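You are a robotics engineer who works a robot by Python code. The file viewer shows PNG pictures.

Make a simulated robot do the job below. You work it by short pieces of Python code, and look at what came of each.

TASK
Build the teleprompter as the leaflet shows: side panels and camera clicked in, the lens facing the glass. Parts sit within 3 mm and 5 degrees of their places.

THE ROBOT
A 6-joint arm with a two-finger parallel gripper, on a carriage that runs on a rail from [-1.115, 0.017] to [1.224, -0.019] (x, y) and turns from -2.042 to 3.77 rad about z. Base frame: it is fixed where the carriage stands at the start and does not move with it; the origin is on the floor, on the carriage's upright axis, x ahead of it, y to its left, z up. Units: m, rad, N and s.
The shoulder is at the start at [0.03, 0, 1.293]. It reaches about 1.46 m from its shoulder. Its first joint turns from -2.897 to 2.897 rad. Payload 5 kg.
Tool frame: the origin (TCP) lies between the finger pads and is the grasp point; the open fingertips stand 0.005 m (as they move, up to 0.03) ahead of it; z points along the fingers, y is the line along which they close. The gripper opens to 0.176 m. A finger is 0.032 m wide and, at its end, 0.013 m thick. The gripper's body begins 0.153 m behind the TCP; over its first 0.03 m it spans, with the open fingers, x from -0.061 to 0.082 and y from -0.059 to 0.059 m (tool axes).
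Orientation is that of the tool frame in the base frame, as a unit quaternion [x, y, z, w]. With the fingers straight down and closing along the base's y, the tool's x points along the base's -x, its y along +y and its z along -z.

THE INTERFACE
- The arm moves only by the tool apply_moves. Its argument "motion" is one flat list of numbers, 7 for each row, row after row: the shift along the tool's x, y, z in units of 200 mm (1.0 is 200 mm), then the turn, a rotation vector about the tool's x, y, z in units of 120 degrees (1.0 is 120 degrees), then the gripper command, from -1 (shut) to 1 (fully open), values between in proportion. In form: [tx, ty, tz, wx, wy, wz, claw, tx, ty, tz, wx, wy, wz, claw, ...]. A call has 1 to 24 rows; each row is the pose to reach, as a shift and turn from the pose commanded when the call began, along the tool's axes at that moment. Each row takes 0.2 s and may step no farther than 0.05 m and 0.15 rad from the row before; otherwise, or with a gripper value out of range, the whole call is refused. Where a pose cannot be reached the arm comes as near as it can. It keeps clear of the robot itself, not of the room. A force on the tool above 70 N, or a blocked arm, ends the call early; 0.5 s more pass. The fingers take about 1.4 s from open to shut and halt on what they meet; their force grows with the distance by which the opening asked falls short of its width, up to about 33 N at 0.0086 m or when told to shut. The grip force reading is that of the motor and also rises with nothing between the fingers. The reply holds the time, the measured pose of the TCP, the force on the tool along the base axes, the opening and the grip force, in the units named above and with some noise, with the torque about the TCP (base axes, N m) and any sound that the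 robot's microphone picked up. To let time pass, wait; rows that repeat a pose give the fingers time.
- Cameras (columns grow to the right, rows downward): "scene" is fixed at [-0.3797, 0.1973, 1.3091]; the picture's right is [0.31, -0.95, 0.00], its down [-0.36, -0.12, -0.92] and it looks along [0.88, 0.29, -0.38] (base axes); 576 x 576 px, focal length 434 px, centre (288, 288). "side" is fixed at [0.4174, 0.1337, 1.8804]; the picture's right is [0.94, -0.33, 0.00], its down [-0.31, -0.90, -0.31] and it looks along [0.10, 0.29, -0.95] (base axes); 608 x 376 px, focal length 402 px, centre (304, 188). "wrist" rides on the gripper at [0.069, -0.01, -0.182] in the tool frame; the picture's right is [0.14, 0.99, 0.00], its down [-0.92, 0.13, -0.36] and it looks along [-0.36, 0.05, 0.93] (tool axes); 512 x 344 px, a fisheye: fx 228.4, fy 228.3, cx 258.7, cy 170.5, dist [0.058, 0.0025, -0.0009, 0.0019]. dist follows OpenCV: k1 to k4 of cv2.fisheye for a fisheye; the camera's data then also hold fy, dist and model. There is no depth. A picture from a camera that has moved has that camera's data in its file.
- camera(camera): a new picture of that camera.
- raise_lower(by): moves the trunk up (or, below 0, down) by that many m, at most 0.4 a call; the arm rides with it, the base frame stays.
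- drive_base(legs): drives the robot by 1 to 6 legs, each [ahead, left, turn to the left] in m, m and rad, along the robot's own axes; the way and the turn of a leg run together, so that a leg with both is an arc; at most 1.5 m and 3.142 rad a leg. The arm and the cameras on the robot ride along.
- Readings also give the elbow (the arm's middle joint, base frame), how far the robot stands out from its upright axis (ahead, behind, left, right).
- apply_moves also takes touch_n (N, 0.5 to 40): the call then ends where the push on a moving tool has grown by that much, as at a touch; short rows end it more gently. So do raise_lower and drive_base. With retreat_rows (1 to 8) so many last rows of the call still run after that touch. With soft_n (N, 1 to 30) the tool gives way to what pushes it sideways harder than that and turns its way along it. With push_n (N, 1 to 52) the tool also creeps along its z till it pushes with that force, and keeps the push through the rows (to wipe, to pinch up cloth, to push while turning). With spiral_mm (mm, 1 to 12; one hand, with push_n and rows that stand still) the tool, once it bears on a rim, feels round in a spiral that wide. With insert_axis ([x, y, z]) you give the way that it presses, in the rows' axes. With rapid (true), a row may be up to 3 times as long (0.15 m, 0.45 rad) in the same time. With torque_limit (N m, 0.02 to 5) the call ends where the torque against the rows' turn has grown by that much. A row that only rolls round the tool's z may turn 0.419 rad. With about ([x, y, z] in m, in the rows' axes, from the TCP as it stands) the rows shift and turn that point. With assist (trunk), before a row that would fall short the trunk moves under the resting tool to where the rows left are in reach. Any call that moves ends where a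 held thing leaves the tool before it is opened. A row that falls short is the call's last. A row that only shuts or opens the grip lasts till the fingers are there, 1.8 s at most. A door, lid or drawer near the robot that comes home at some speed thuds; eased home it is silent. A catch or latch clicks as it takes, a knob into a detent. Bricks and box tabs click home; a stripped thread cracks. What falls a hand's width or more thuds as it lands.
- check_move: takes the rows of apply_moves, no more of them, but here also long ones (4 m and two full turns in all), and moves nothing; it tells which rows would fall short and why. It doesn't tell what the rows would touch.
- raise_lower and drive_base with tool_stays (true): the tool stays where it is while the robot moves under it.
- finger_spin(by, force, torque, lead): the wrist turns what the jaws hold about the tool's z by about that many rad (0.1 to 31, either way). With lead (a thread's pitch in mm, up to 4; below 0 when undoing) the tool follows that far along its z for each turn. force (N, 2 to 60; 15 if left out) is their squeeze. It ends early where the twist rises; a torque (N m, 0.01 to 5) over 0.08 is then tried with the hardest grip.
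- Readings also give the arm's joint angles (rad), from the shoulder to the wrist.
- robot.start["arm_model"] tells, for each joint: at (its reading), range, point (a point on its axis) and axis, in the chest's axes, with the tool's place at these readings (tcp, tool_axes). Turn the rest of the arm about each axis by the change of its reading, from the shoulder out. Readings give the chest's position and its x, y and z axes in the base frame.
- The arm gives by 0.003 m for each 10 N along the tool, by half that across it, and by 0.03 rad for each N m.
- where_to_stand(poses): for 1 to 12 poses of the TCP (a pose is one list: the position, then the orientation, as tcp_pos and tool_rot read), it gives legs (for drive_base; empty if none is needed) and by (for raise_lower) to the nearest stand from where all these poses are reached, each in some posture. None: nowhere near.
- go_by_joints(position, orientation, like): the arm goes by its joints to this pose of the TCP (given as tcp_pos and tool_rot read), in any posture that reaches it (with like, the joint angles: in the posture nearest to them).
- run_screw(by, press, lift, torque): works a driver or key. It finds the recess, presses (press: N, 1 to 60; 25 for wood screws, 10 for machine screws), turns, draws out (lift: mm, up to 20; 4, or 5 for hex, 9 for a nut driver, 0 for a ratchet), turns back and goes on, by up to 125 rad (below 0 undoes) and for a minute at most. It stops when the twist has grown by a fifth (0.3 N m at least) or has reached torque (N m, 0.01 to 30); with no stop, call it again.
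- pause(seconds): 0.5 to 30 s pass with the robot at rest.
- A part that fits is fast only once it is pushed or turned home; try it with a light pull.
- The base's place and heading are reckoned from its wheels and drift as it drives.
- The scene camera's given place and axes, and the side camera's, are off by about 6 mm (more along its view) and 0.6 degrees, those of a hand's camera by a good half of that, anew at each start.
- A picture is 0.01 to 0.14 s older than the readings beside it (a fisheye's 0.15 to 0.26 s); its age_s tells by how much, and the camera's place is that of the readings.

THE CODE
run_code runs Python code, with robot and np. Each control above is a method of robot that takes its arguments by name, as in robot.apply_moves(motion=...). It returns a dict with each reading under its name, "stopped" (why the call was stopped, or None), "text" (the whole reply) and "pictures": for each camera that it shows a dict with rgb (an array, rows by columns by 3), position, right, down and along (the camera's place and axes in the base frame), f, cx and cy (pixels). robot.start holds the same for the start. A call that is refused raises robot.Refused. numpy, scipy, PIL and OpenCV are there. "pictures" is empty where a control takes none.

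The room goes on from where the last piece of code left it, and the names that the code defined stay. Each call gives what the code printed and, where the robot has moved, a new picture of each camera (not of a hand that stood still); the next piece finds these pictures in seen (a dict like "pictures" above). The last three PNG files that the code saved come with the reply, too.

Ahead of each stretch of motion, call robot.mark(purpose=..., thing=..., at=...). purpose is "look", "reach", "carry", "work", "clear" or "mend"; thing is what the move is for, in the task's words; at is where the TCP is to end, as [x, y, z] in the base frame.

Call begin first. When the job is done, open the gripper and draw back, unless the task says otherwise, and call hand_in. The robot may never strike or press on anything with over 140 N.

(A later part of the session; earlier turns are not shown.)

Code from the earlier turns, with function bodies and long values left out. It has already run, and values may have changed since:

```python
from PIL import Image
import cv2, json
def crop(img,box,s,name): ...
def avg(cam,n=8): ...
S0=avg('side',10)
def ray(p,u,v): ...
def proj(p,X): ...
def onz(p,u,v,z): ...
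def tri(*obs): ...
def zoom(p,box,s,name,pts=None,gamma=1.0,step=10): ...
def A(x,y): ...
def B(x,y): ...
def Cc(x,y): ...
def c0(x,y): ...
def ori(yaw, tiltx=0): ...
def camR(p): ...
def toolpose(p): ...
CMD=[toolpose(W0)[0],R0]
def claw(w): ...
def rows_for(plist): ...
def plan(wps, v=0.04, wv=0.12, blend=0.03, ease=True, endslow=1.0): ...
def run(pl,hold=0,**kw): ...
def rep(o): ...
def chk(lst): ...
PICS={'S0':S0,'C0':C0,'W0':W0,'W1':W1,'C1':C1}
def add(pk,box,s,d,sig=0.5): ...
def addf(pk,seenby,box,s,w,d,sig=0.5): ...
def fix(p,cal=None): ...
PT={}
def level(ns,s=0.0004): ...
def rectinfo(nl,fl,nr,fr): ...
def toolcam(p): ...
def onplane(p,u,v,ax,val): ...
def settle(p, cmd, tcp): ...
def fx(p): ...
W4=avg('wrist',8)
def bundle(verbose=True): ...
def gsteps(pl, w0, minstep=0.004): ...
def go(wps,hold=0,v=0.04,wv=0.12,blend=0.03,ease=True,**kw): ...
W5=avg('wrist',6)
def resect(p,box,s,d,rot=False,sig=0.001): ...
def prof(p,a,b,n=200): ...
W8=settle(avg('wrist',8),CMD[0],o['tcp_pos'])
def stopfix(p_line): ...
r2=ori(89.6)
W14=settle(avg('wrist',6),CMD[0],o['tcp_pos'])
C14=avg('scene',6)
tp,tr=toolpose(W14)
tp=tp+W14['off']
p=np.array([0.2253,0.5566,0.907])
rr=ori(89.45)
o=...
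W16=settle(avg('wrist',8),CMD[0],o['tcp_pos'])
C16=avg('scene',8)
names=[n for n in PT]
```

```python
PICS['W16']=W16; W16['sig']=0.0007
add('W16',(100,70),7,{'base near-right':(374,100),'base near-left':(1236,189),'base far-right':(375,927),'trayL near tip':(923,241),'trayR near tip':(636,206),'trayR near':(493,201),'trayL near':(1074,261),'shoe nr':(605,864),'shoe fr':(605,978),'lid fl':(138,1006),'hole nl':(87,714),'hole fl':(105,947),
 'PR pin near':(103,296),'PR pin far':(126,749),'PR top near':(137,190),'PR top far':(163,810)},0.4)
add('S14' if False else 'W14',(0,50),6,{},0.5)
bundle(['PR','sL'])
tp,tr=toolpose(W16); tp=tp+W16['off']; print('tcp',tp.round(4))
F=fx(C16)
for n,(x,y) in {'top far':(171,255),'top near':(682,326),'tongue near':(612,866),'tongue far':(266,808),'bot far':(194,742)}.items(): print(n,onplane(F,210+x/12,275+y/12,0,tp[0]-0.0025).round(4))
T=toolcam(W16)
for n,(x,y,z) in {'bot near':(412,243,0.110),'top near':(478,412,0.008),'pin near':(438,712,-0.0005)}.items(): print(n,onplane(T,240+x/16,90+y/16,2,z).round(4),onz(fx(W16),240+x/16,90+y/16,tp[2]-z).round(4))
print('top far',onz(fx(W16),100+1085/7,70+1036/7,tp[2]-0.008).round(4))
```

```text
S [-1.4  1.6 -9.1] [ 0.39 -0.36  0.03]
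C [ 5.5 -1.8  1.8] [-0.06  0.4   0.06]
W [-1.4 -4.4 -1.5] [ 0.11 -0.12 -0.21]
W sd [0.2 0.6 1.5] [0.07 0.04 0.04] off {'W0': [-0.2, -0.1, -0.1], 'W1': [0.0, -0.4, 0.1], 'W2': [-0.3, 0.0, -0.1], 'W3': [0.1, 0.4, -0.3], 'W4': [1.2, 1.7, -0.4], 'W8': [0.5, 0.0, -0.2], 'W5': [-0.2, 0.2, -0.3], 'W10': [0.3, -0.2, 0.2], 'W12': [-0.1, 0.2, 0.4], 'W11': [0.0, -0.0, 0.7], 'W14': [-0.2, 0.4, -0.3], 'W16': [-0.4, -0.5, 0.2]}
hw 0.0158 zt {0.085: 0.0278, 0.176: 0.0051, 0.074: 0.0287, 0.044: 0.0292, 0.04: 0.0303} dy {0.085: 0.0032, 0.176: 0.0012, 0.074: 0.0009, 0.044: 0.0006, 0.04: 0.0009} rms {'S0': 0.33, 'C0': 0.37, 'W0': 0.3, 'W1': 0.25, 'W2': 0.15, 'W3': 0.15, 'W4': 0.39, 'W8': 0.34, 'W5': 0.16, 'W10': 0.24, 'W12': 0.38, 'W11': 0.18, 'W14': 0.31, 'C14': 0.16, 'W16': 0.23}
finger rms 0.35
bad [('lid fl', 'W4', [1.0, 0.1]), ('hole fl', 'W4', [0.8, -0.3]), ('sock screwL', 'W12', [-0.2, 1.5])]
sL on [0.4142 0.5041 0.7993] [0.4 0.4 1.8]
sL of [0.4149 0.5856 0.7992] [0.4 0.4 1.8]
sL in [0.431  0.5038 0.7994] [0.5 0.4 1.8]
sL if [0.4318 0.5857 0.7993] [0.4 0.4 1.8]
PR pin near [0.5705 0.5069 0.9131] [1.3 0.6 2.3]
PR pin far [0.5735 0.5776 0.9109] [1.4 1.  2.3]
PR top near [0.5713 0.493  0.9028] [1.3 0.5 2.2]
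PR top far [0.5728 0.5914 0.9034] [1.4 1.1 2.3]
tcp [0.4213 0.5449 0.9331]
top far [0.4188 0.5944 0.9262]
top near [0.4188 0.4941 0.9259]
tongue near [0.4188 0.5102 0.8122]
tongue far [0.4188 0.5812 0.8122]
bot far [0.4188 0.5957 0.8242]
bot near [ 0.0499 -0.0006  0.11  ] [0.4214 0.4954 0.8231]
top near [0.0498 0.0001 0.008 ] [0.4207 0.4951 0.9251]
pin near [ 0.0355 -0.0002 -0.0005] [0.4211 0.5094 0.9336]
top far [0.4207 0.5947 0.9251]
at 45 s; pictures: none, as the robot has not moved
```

```python
rr=ori(89.3); xy=[0.4232,0.5457]
o=run([(xy+[z],rr,0.0) for z in (0.929,0.925,0.922,0.919,0.916,0.913,0.910,0.907)],touch_n=8)
if o['stopped']: stopfix((xy+[0.95],xy+[0.90],rr))
rep(o)
```

```text
STOPPED stopped in row 6: the force on the tool changed by as much as was asked; the commanded pose now lies on the row's line, as far along as the tool got
t: 46.4
tcp_pos: [0.4235, 0.5474, 0.9222]
tool_rot: [-0.703, 0.711, 0.001, 0.0]
force: [-0.4, -0.1, -1.3]
torque: [0.01, 0.03, 0.02]
grip_width: 0.006
gripper_force: 31.2
joint angles: [-0.944, 0.829, 0.0, 2.058, 0.016, 0.253, -0.63]
elbow: [0.3289, 0.4151, 1.6977]
joints allow a turn about the tool's z of: [3.665, -2.269]
trunk travel left (down, up): [-0.26, 0.09]
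robot x, y, heading: [0.002, -0.0037, -0.004]
stands out: [1.456, 1.347, 0.613, 0.247]
chest position: [-0.0002, 0.001, 1.2931]
chest axes: [[1.0, 0.0, -0.0002], [0.0, 1.0, -0.0002], [0.0002, 0.0002, 1.0]]
stopped in row 6: the force on the tool changed by as much as was asked; the commanded pose now lies on the row's line, as far along as the tool got
camTCP [0.4219 0.5444 0.9215] cmd [0.4232 0.5457 0.9218] rot err deg [0.18 0.17 0.07]
at 46 s; pictures: scene, wrist, side
```

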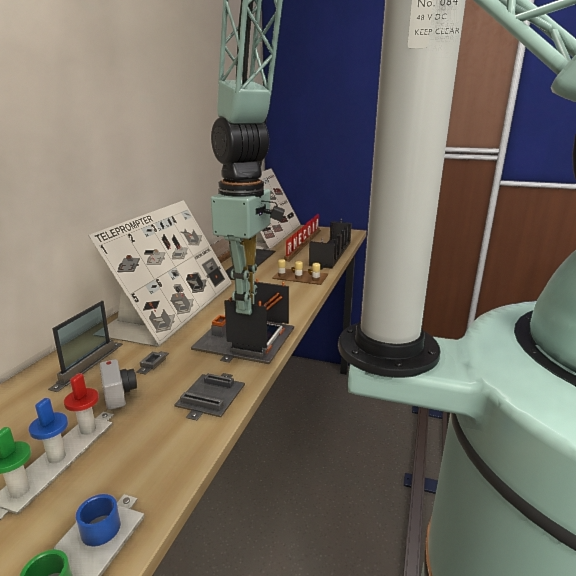

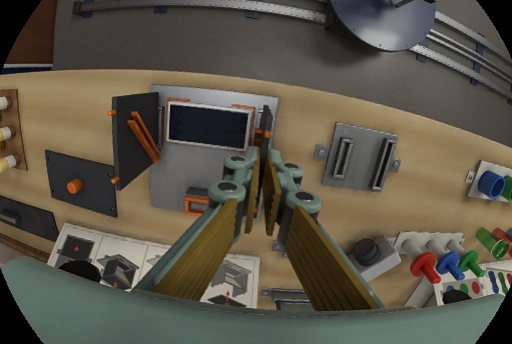

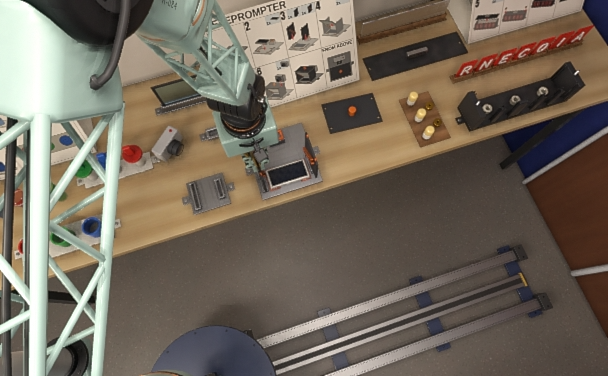

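```python
W17=settle(avg('wrist',10),CMD[0],o['tcp_pos']); C17=avg('scene',10)
names=[n for n in PT]
zoom(W17,(100,70,300,240),7,'a.png',pts=proj(fx(W17),np.array([PT[n] for n in names])),gamma=0.65)
zoom(W17,(240,90,300,150),16,'b.png',gamma=0.6)
zoom(C17,(218,325,278,365),22,'c.png',gamma=0.6,step=5)
```

```text
at 46 s; pictures: a.png, b.png, c.png
```

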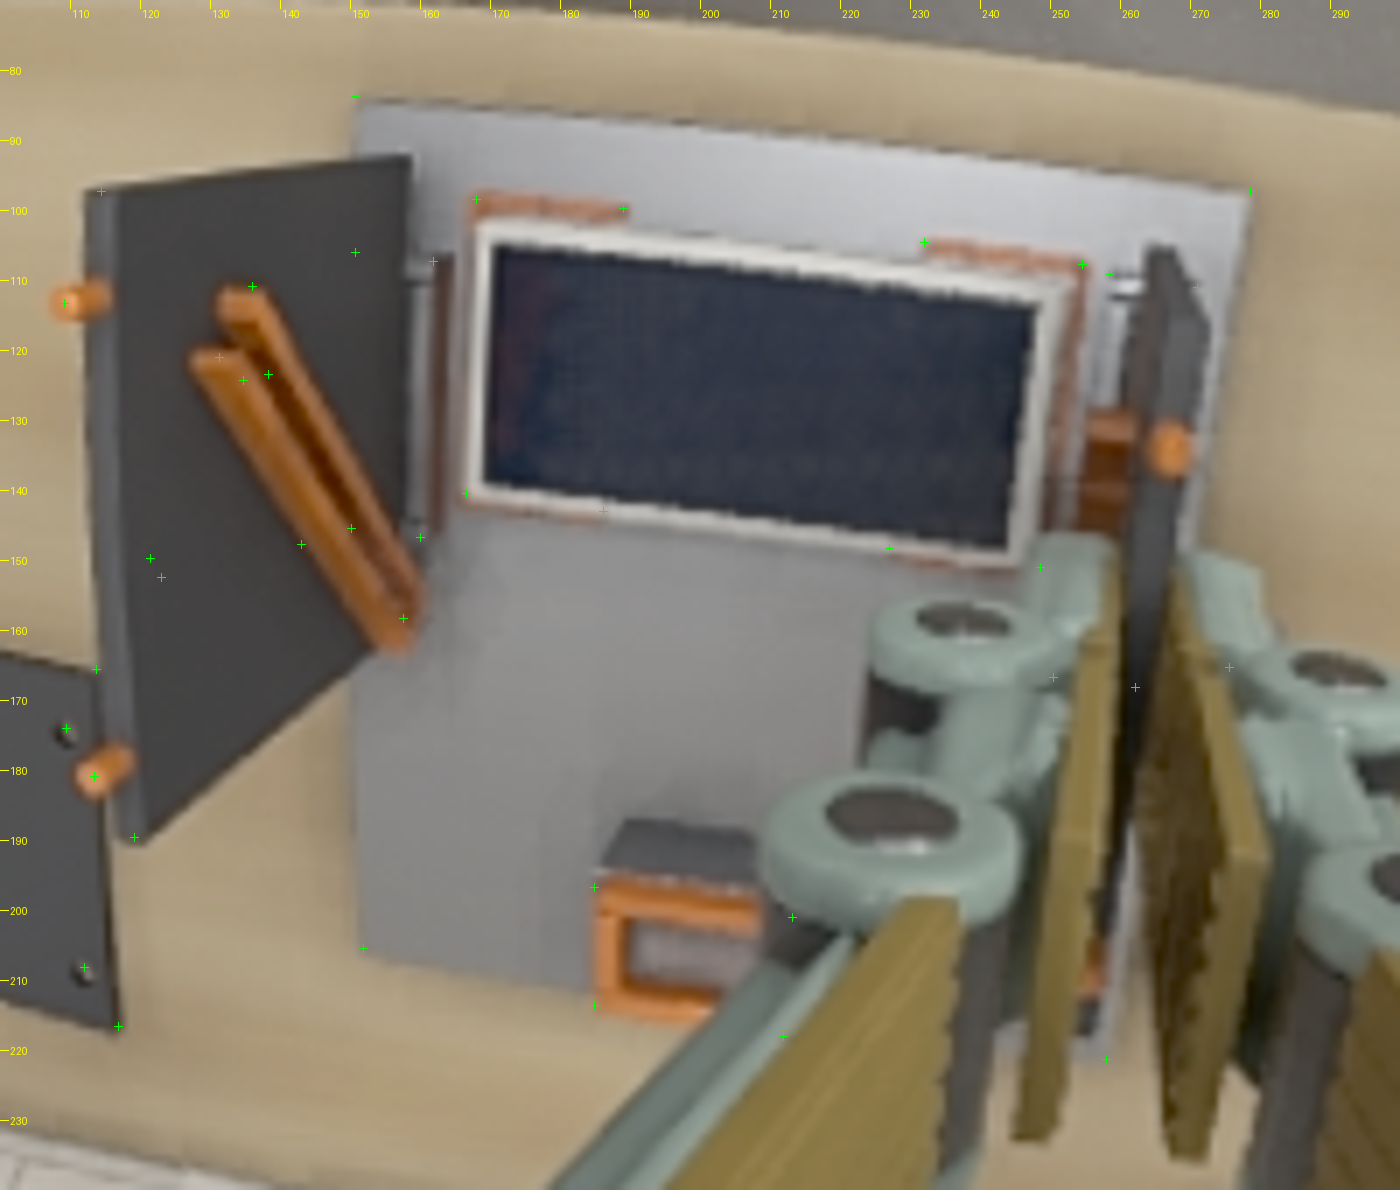

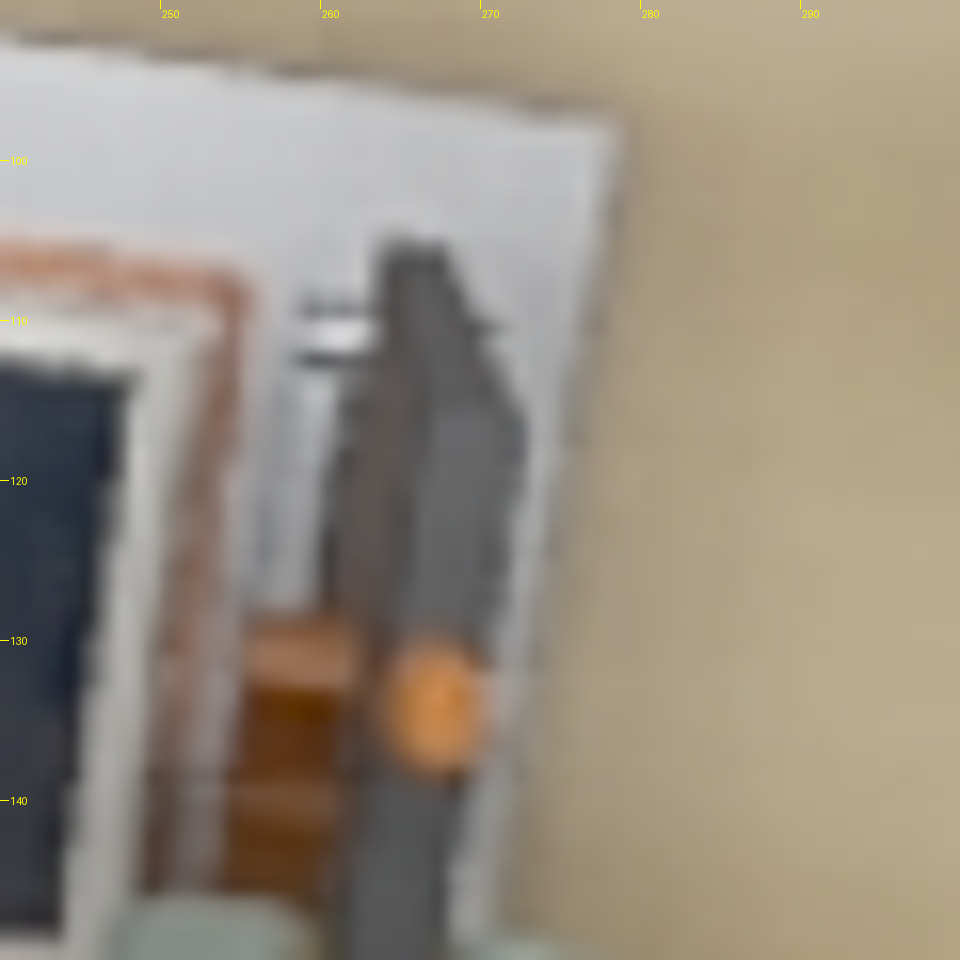

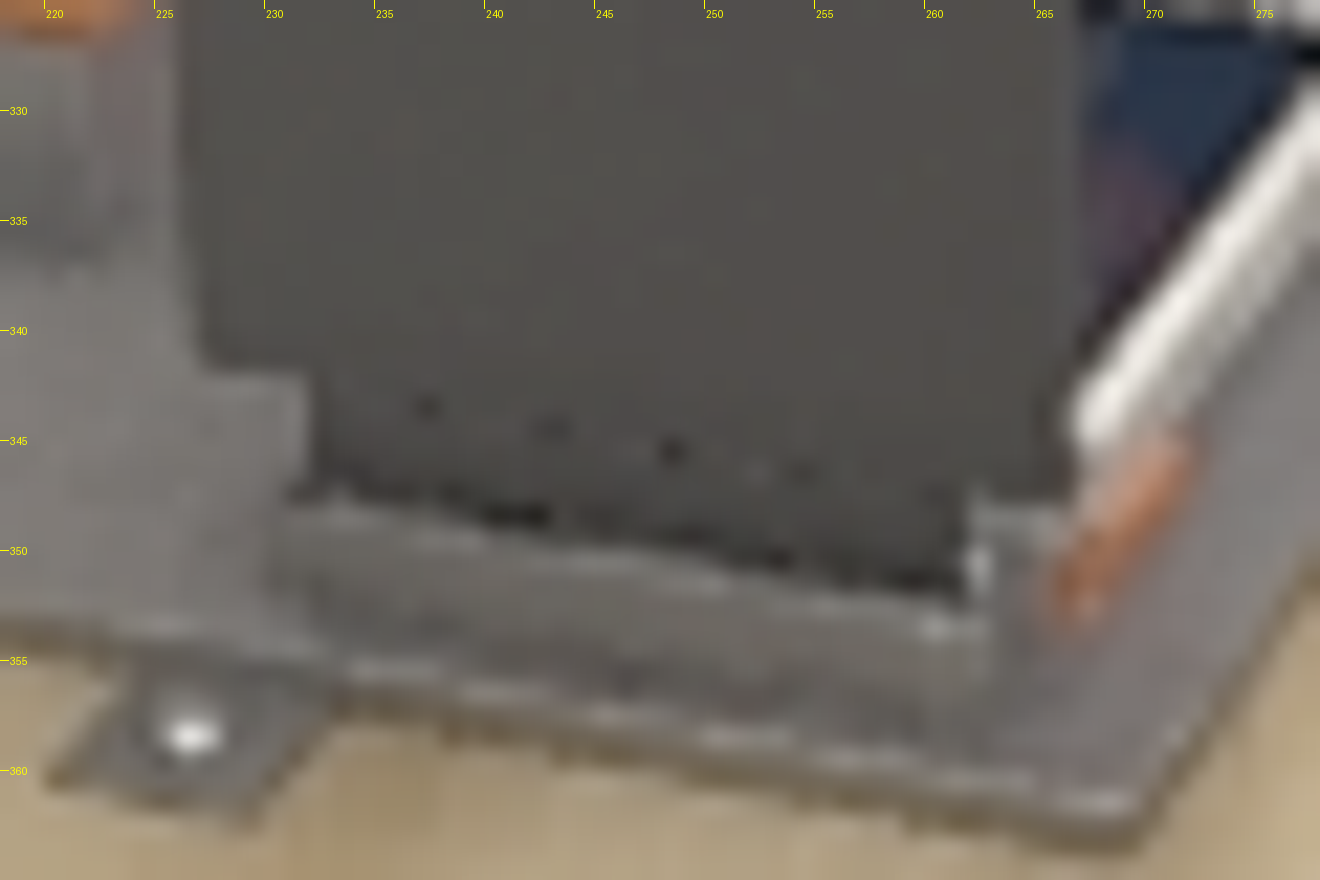

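```python
d17={'base near-right':(357,100),'base near-left':(1251,195),'base far-right':(358,955),'trayL near tip':(923,246),'trayR near tip':(629,211),'trayR near':(476,204),'trayL near':(1082,266),'shoe nr':(596,895),'shoe fr':(595,1012),'hole nl':(65,736),'hole fl':(83,974),'PR pin near':(69,303),'PR pin far':(94,779),'PR top near':(101,188),'PR top far':(132,845)}
t17=resect(W17,(100,70),7,d17); print('tcp',t17.round(4))
F=fx(W17)
for n,(x,y,z) in {'bot near':(412,243,t17[2]-0.110),'top near':(478,412,t17[2]-0.008),'endwall outer L':(300,308,0.7995),'endwall outer R':(505,328,0.7995),'endwall inner L':(296,358,0.7995),'wall inner edge':(338,410,0.7995),'wall inner edge2':(322,590,0.7995)}.items(): print(n,onz(F,240+x/16,90+y/16,z).round(4))
print('W8 slot inner',[onz(fx(W8),190+x/6,50+y/6,0.7995).round(4) for x,y in [(316,151),(797,222),(308,206),(786,281)]])
print('W4 slot inner',[onz(fx(W4),190+x/7,y/7,0.7995).round(4) for x,y in [(222,92),(733,65),(222,147),(735,119)]])
print('W5 slot R inner',[onz(fx(W5),140+x/6,y/6,0.7995).round(4) for x,y in [(326,476),(647,319),(348,524),(671,376)]])
from scipy.ndimage import map_coordinates
def ortho(p,org,ex,ey,nx,ny,res):
    g=np.array(org)+np.arange(nx)[None,:,None]*res*np.array(ex)+np.arange(ny)[:,None,None]*res*np.array(ey)
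    uv=proj(p,g.reshape(-1,3)).reshape(ny,nx,2).astype(np.float32)
    return cv2.remap(p['rgb'],uv[...,0]-0.5,uv[...,1]-0.5,cv2.INTER_CUBIC)
ims=[ortho(fx(P_),[0.405,0.595,0.7995],[1,0,0],[0,-1,0],360,1100,0.0001) for P_ in (W8,W4,W16,W17)]
im=np.hstack(ims); im=(255*(im/255.)**0.7).astype(np.uint8)
for k in range(4): im[::6,k*360+180]=[0,255,0]
im[502,::6]=[0,255,0]
Image.fromarray(im).save('a.png')
```

```text
off [ 0.4 -0.4 -1. ] res px [-0.2 -0.2  0.3 -0.1  0.8 -0.5  0.4 -0.1 -0.8 -0.   0.2 -0.4  0.3  0.1
 -0.1 -0.5 -0.  -0.3  0.1 -0.7  0.2 -0.4 -0.8  0.6 -0.   0.4 -0.1  1.
  0.2 -0.3]
tcp [0.4234 0.5454 0.9209]
bot near [0.4232 0.4958 0.8109]
top near [0.4228 0.4957 0.9129]
endwall outer L [0.4311 0.5033 0.7995]
endwall outer R [0.4142 0.5027 0.7995]
endwall inner L [0.4309 0.5075 0.7995]
wall inner edge [0.4269 0.5113 0.7995]
wall inner edge2 [0.4262 0.5265 0.7995]
W8 slot inner [array([0.4179, 0.5083, 0.7995]), array([0.4186, 0.581 , 0.7995]), array([0.4262, 0.5079, 0.7995]), array([0.4277, 0.5808, 0.7995])]
W4 slot inner [array([0.4176, 0.5083, 0.7995]), array([0.4195, 0.5816, 0.7995]), array([0.426 , 0.5076, 0.7995]), array([0.4278, 0.5812, 0.7995])]
W5 slot R inner [array([0.5688, 0.5185, 0.7995]), array([0.5691, 0.567 , 0.7995]), array([0.5762, 0.5182, 0.7995]), array([0.5775, 0.5667, 0.7995])]
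at 46 s; pictures: a.png
```

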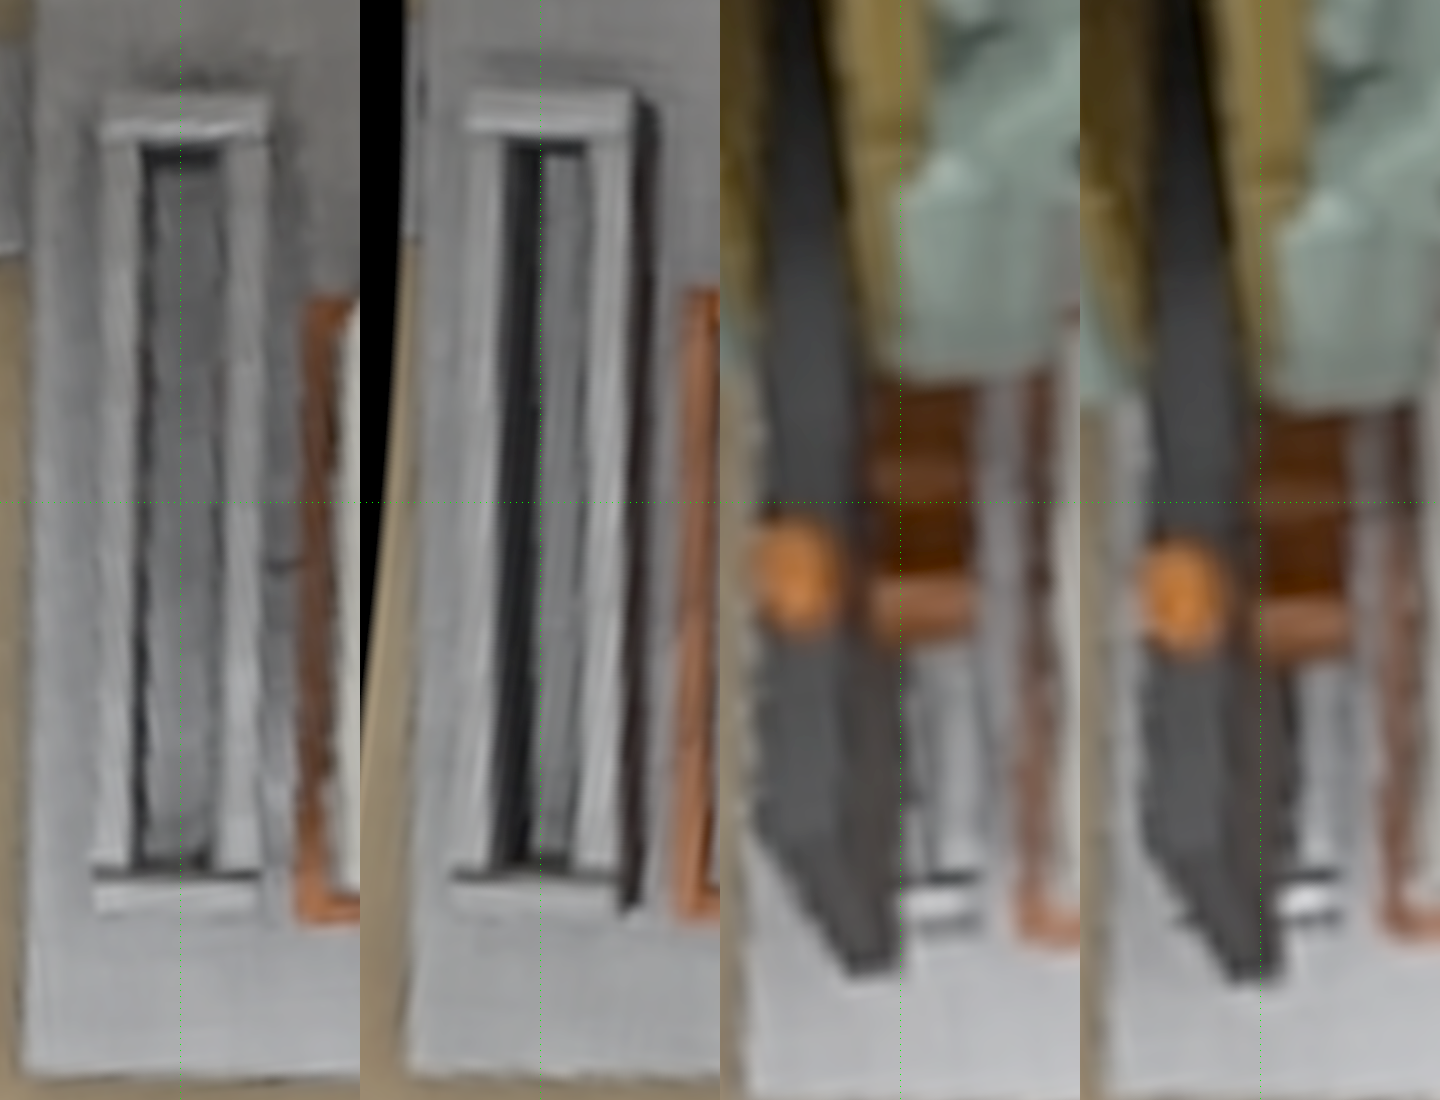

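```python
rr=ori(89.05); xy=[0.4220,0.5450]
o=run([(xy+[z],rr,0.0) for z in (0.9222,0.9215,0.919,0.916,0.913,0.910,0.907)],touch_n=8)
if o['stopped']: stopfix((xy+[0.95],xy+[0.90],rr))
rep(o)
```

```text
STOPPED stopped in row 7: the force on the tool changed by as much as was asked; the commanded pose now lies on the row's line, as far along as the tool got
t: 48.3
tcp_pos: [0.4234, 0.5443, 0.9111]
tool_rot: [-0.7, 0.714, 0.002, 0.001]
force: [5.1, -1.4, -1.1]
torque: [0.13, -0.1, 0.08]
grip_width: 0.006
gripper_force: 30.7
joint angles: [-0.944, 0.845, 0.0, 2.059, 0.016, 0.234, -0.621]
elbow: [0.3329, 0.4178, 1.6901]
joints allow a turn about the tool's z of: [3.665, -2.443]
trunk travel left (down, up): [-0.26, 0.09]
robot x, y, heading: [0.002, -0.0037, -0.004]
stands out: [1.456, 1.347, 0.611, 0.247]
chest position: [-0.0001, 0.0007, 1.2931]
chest axes: [[1.0, -0.0001, -0.0002], [0.0001, 1.0, 0.0], [0.0002, 0.0, 1.0]]
heard: snap
stopped in row 7: the force on the tool changed by as much as was asked; the commanded pose now lies on the row's line, as far along as the tool got
camTCP [0.4226 0.5429 0.9104] cmd [0.422  0.545  0.9108] rot err deg [ 0.36 -0.   -0.09]
at 48 s; pictures: scene, wrist, side
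```

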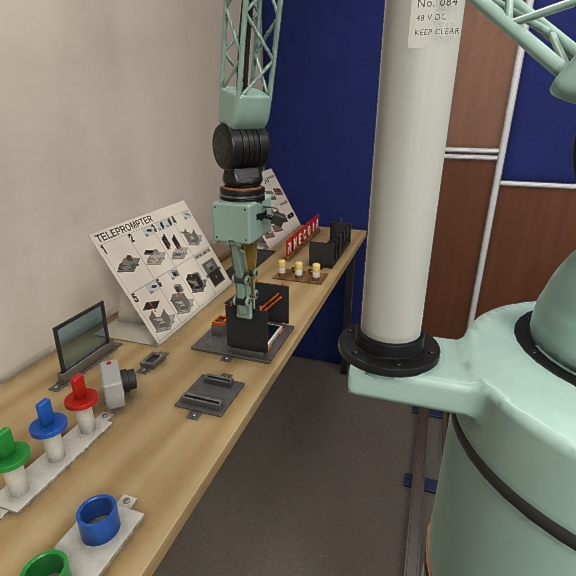

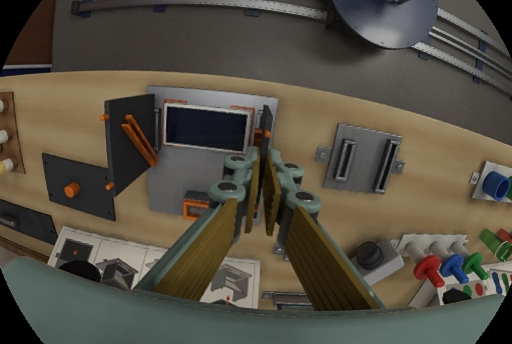

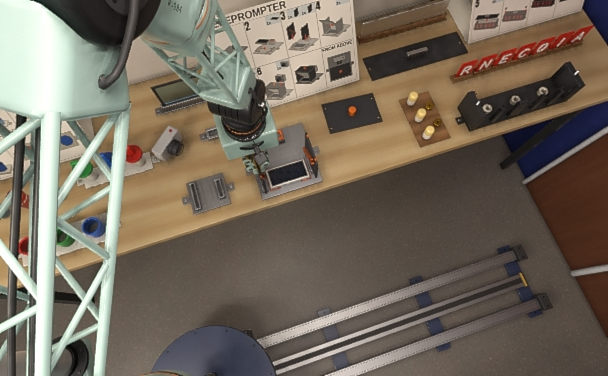

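```python
robot.mark(purpose='work',thing='left side panel',at=[0.4227,0.5448,0.911])
xy=[0.4227,0.5448]
o=run([(xy+[z],rr,0.0) for z in (0.909,0.907)],hold=2); print(o['tcp_pos'],o.get('mean force'),o.get('heard'))
o=run([(xy+[z],rr,0.0) for z in (0.910,0.9132)],hold=2); rep(o)
W18=settle(avg('wrist',8),[0.4230,0.5440,0.9108],o['tcp_pos']); C18=avg('scene',6)
zoom(S0,(80,30,260,130),7,'a.png',gamma=0.7)
zoom(W18,(90,70,290,240),7,'b.png',gamma=0.65)
print([onz(fx(S0),u,v,0.78).round(3) for u,v in [(100,94),(140,83),(205,65)]])
```

```text
[0.4234, 0.5443, 0.9111] [1.78, -3.35, 9.35] None
t: 50.1
tcp_pos: [0.4235, 0.5443, 0.9111]
tool_rot: [-0.7, 0.714, 0.003, 0.001]
force: [-1.5, -1.4, -8.0]
mean force: [-1.25, -3.06, -6.79]
torque: [0.17, -0.01, 0.02]
grip_width: 0.006
gripper_force: 31.3
joint angles: [-0.942, 0.845, 0.0, 2.058, 0.024, 0.237, -0.632]
elbow: [0.3352, 0.4177, 1.6883]
joints allow a turn about the tool's z of: [3.665, -2.269]
trunk travel left (down, up): [-0.26, 0.09]
robot x, y, heading: [0.002, -0.0037, -0.004]
stands out: [1.456, 1.347, 0.611, 0.247]
chest position: [-0.0003, 0.0008, 1.293]
chest axes: [[1.0, 0.0, -0.0001], [0.0, 1.0, -0.0001], [0.0001, 0.0001, 1.0]]
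camTCP [0.422  0.5447 0.9112] cmd [0.4227 0.5448 0.9132] rot err deg [ 0.35  0.26 -0.09]
[array([0.023, 0.993, 0.78 ]), array([0.151, 0.99 , 0.78 ]), array([0.365, 0.987, 0.78 ])]
at 50 s; pictures: scene, wrist, side, a.png, b.png
```

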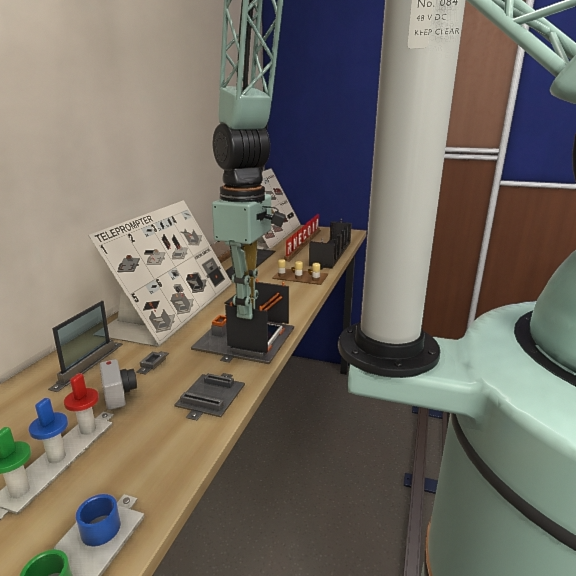

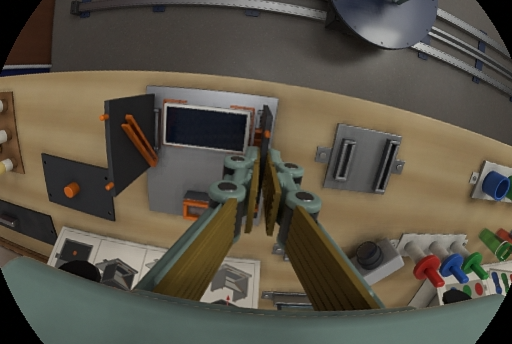

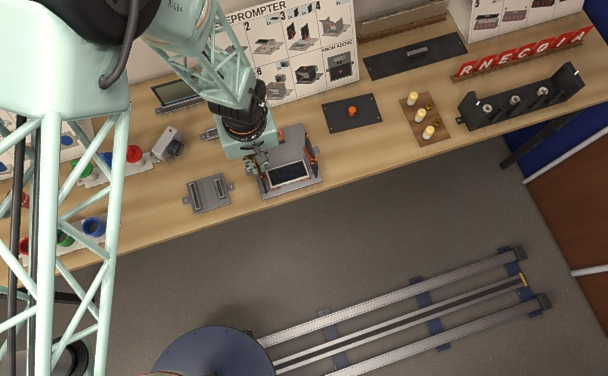

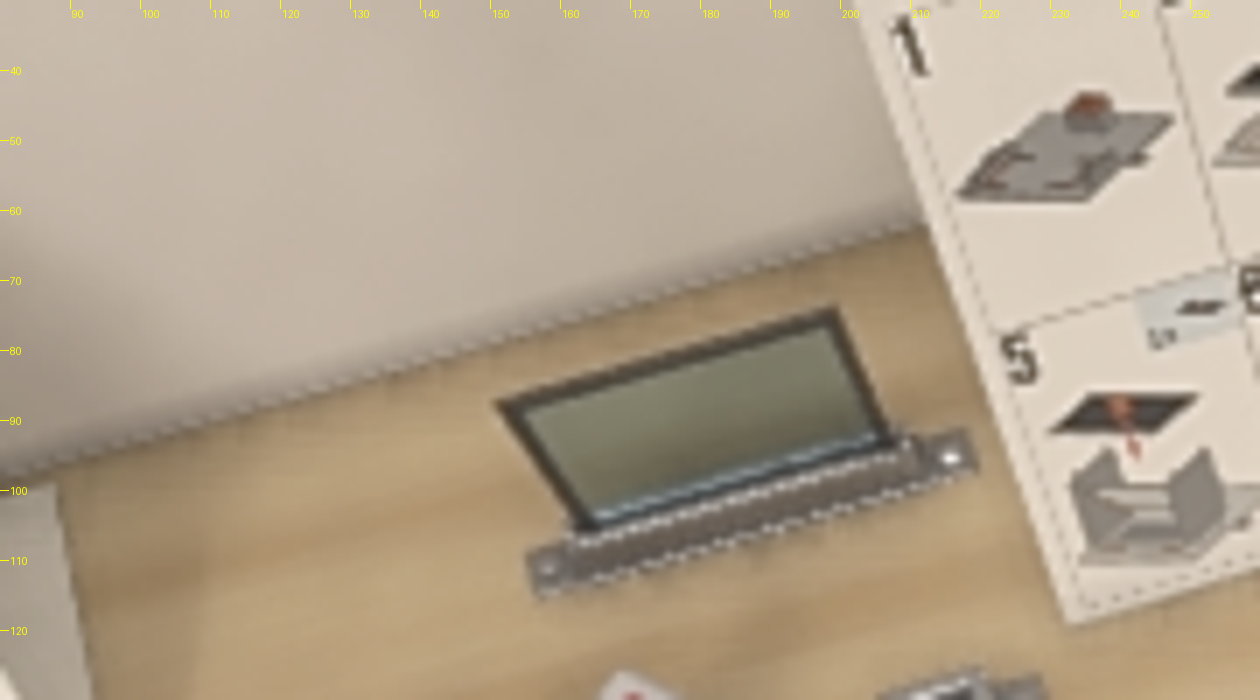

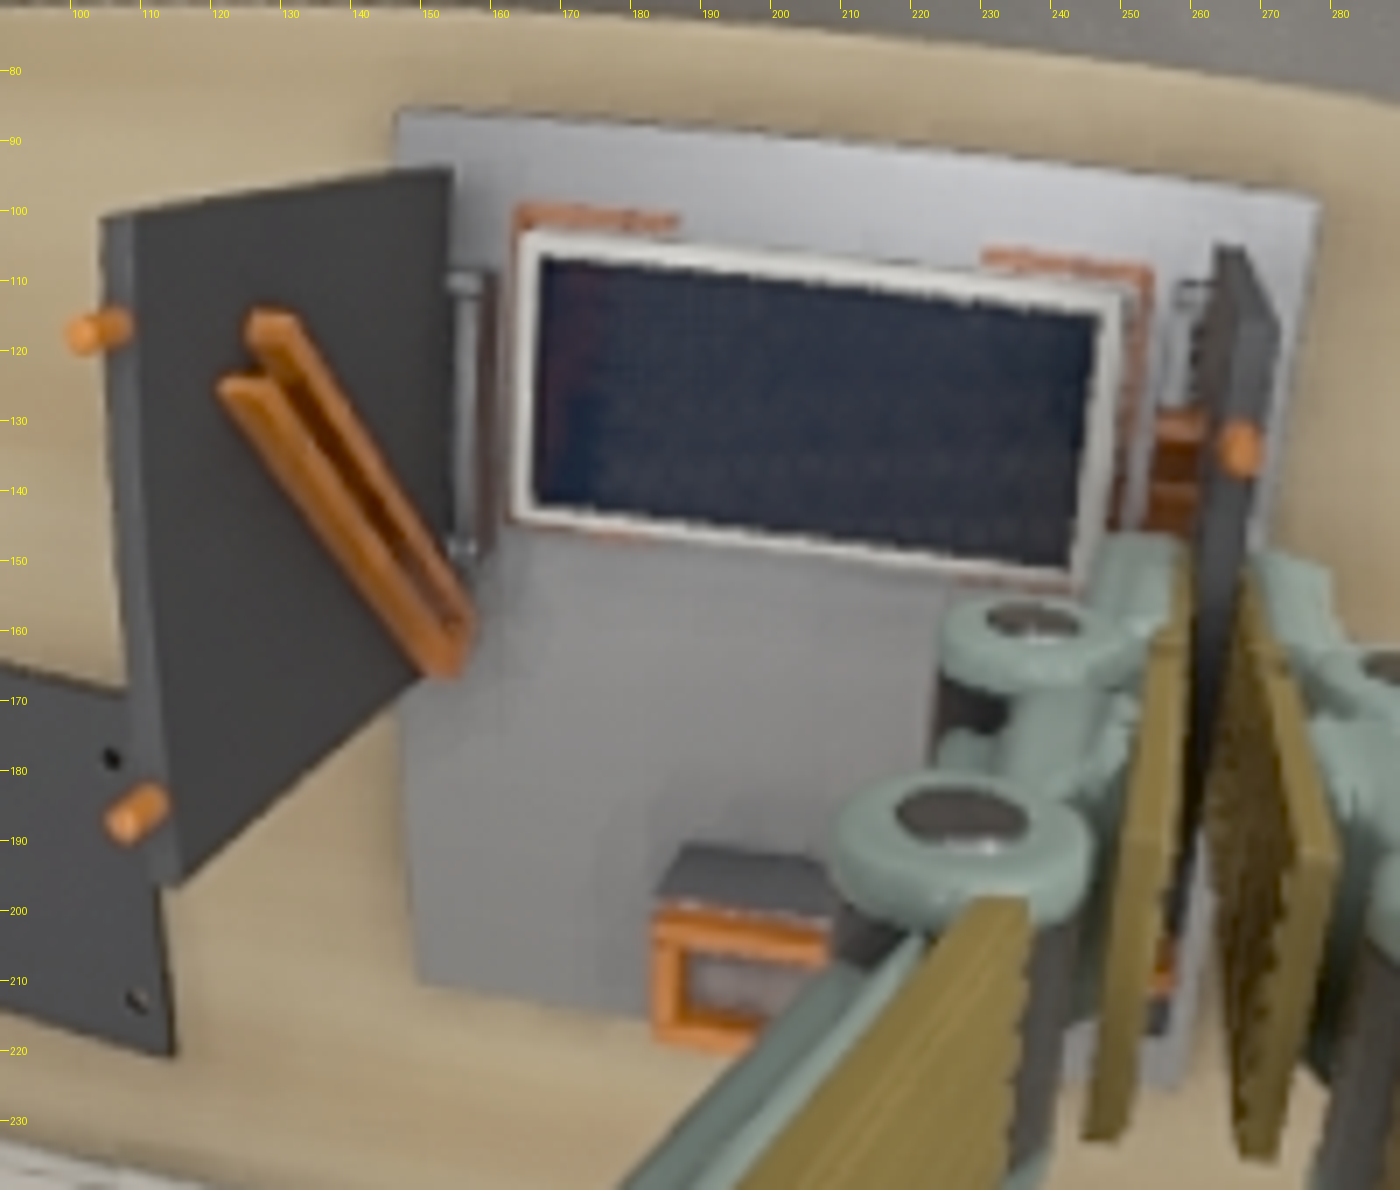

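```python
robot.mark(purpose='clear',thing='left side panel',at=[0.4227,0.5445,0.96])
p=np.array([0.4227,0.5444,0.9108])
o=run([(p,rr,0.0),(p,rr,0.030)],hold=1); print(o['grip_width'],o['force'],o.get('heard'))
W19=settle(avg('wrist',8),CMD[0],o['tcp_pos'])
robot.mark(purpose='reach',thing='glass',at=[0.2777,0.8646,0.912])
o=go([([0.4227,0.5444,0.975],ori(87),0.030),([0.29,0.82,0.985],ori(6),0.030),([0.2777,0.8646,0.958],ori(-1),0.030)],v=0.04,wv=0.135,blend=0.03,hold=1)
rep(o)
W20=settle(avg('wrist',8),CMD[0],o['tcp_pos']); C20=avg('scene',8); S20=avg('side',4)
names=[n for n in PT]
zoom(W20,(0,0,512,344),3,'a.png',step=20,gamma=0.8)
zoom(W20,(200,60,340,250),7,'b.png',gamma=0.65,pts=proj(fx(W20),np.array([PT[n] for n in names])))
zoom(C20,(210,275,300,370),12,'c.png',gamma=0.6)
```

```text
0.0298 [0.7, -0.4, -0.4] None
t: 54.8
tcp_pos: [0.2794, 0.863, 0.9598]
tool_rot: [0.012, 1.0, 0.0, 0.0]
force: [-0.3, -0.7, -0.1]
torque: [0.02, 0.02, -0.02]
grip_width: 0.0298
gripper_force: 0.0
joint angles: [-1.29, 0.969, 0.0, 1.477, 0.0, 0.695, 1.314]
elbow: [0.1848, 0.5362, 1.6244]
joints allow a turn about the tool's z of: [1.571, -4.189]
trunk travel left (down, up): [-0.26, 0.09]
robot x, y, heading: [0.002, -0.0037, -0.004]
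stands out: [1.456, 1.347, 0.929, 0.247]
chest position: [-0.0004, 0.0006, 1.2931]
chest axes: [[1.0, 0.0, 0.0], [0.0, 1.0, 0.0001], [0.0, -0.0001, 1.0]]
camTCP [0.2784 0.8625 0.96  ] cmd [0.2777 0.8646 0.958 ] rot err deg [ 0.02 -0.09 -0.38]
at 55 s; pictures: scene, wrist, side, a.png, b.png, c.png
```

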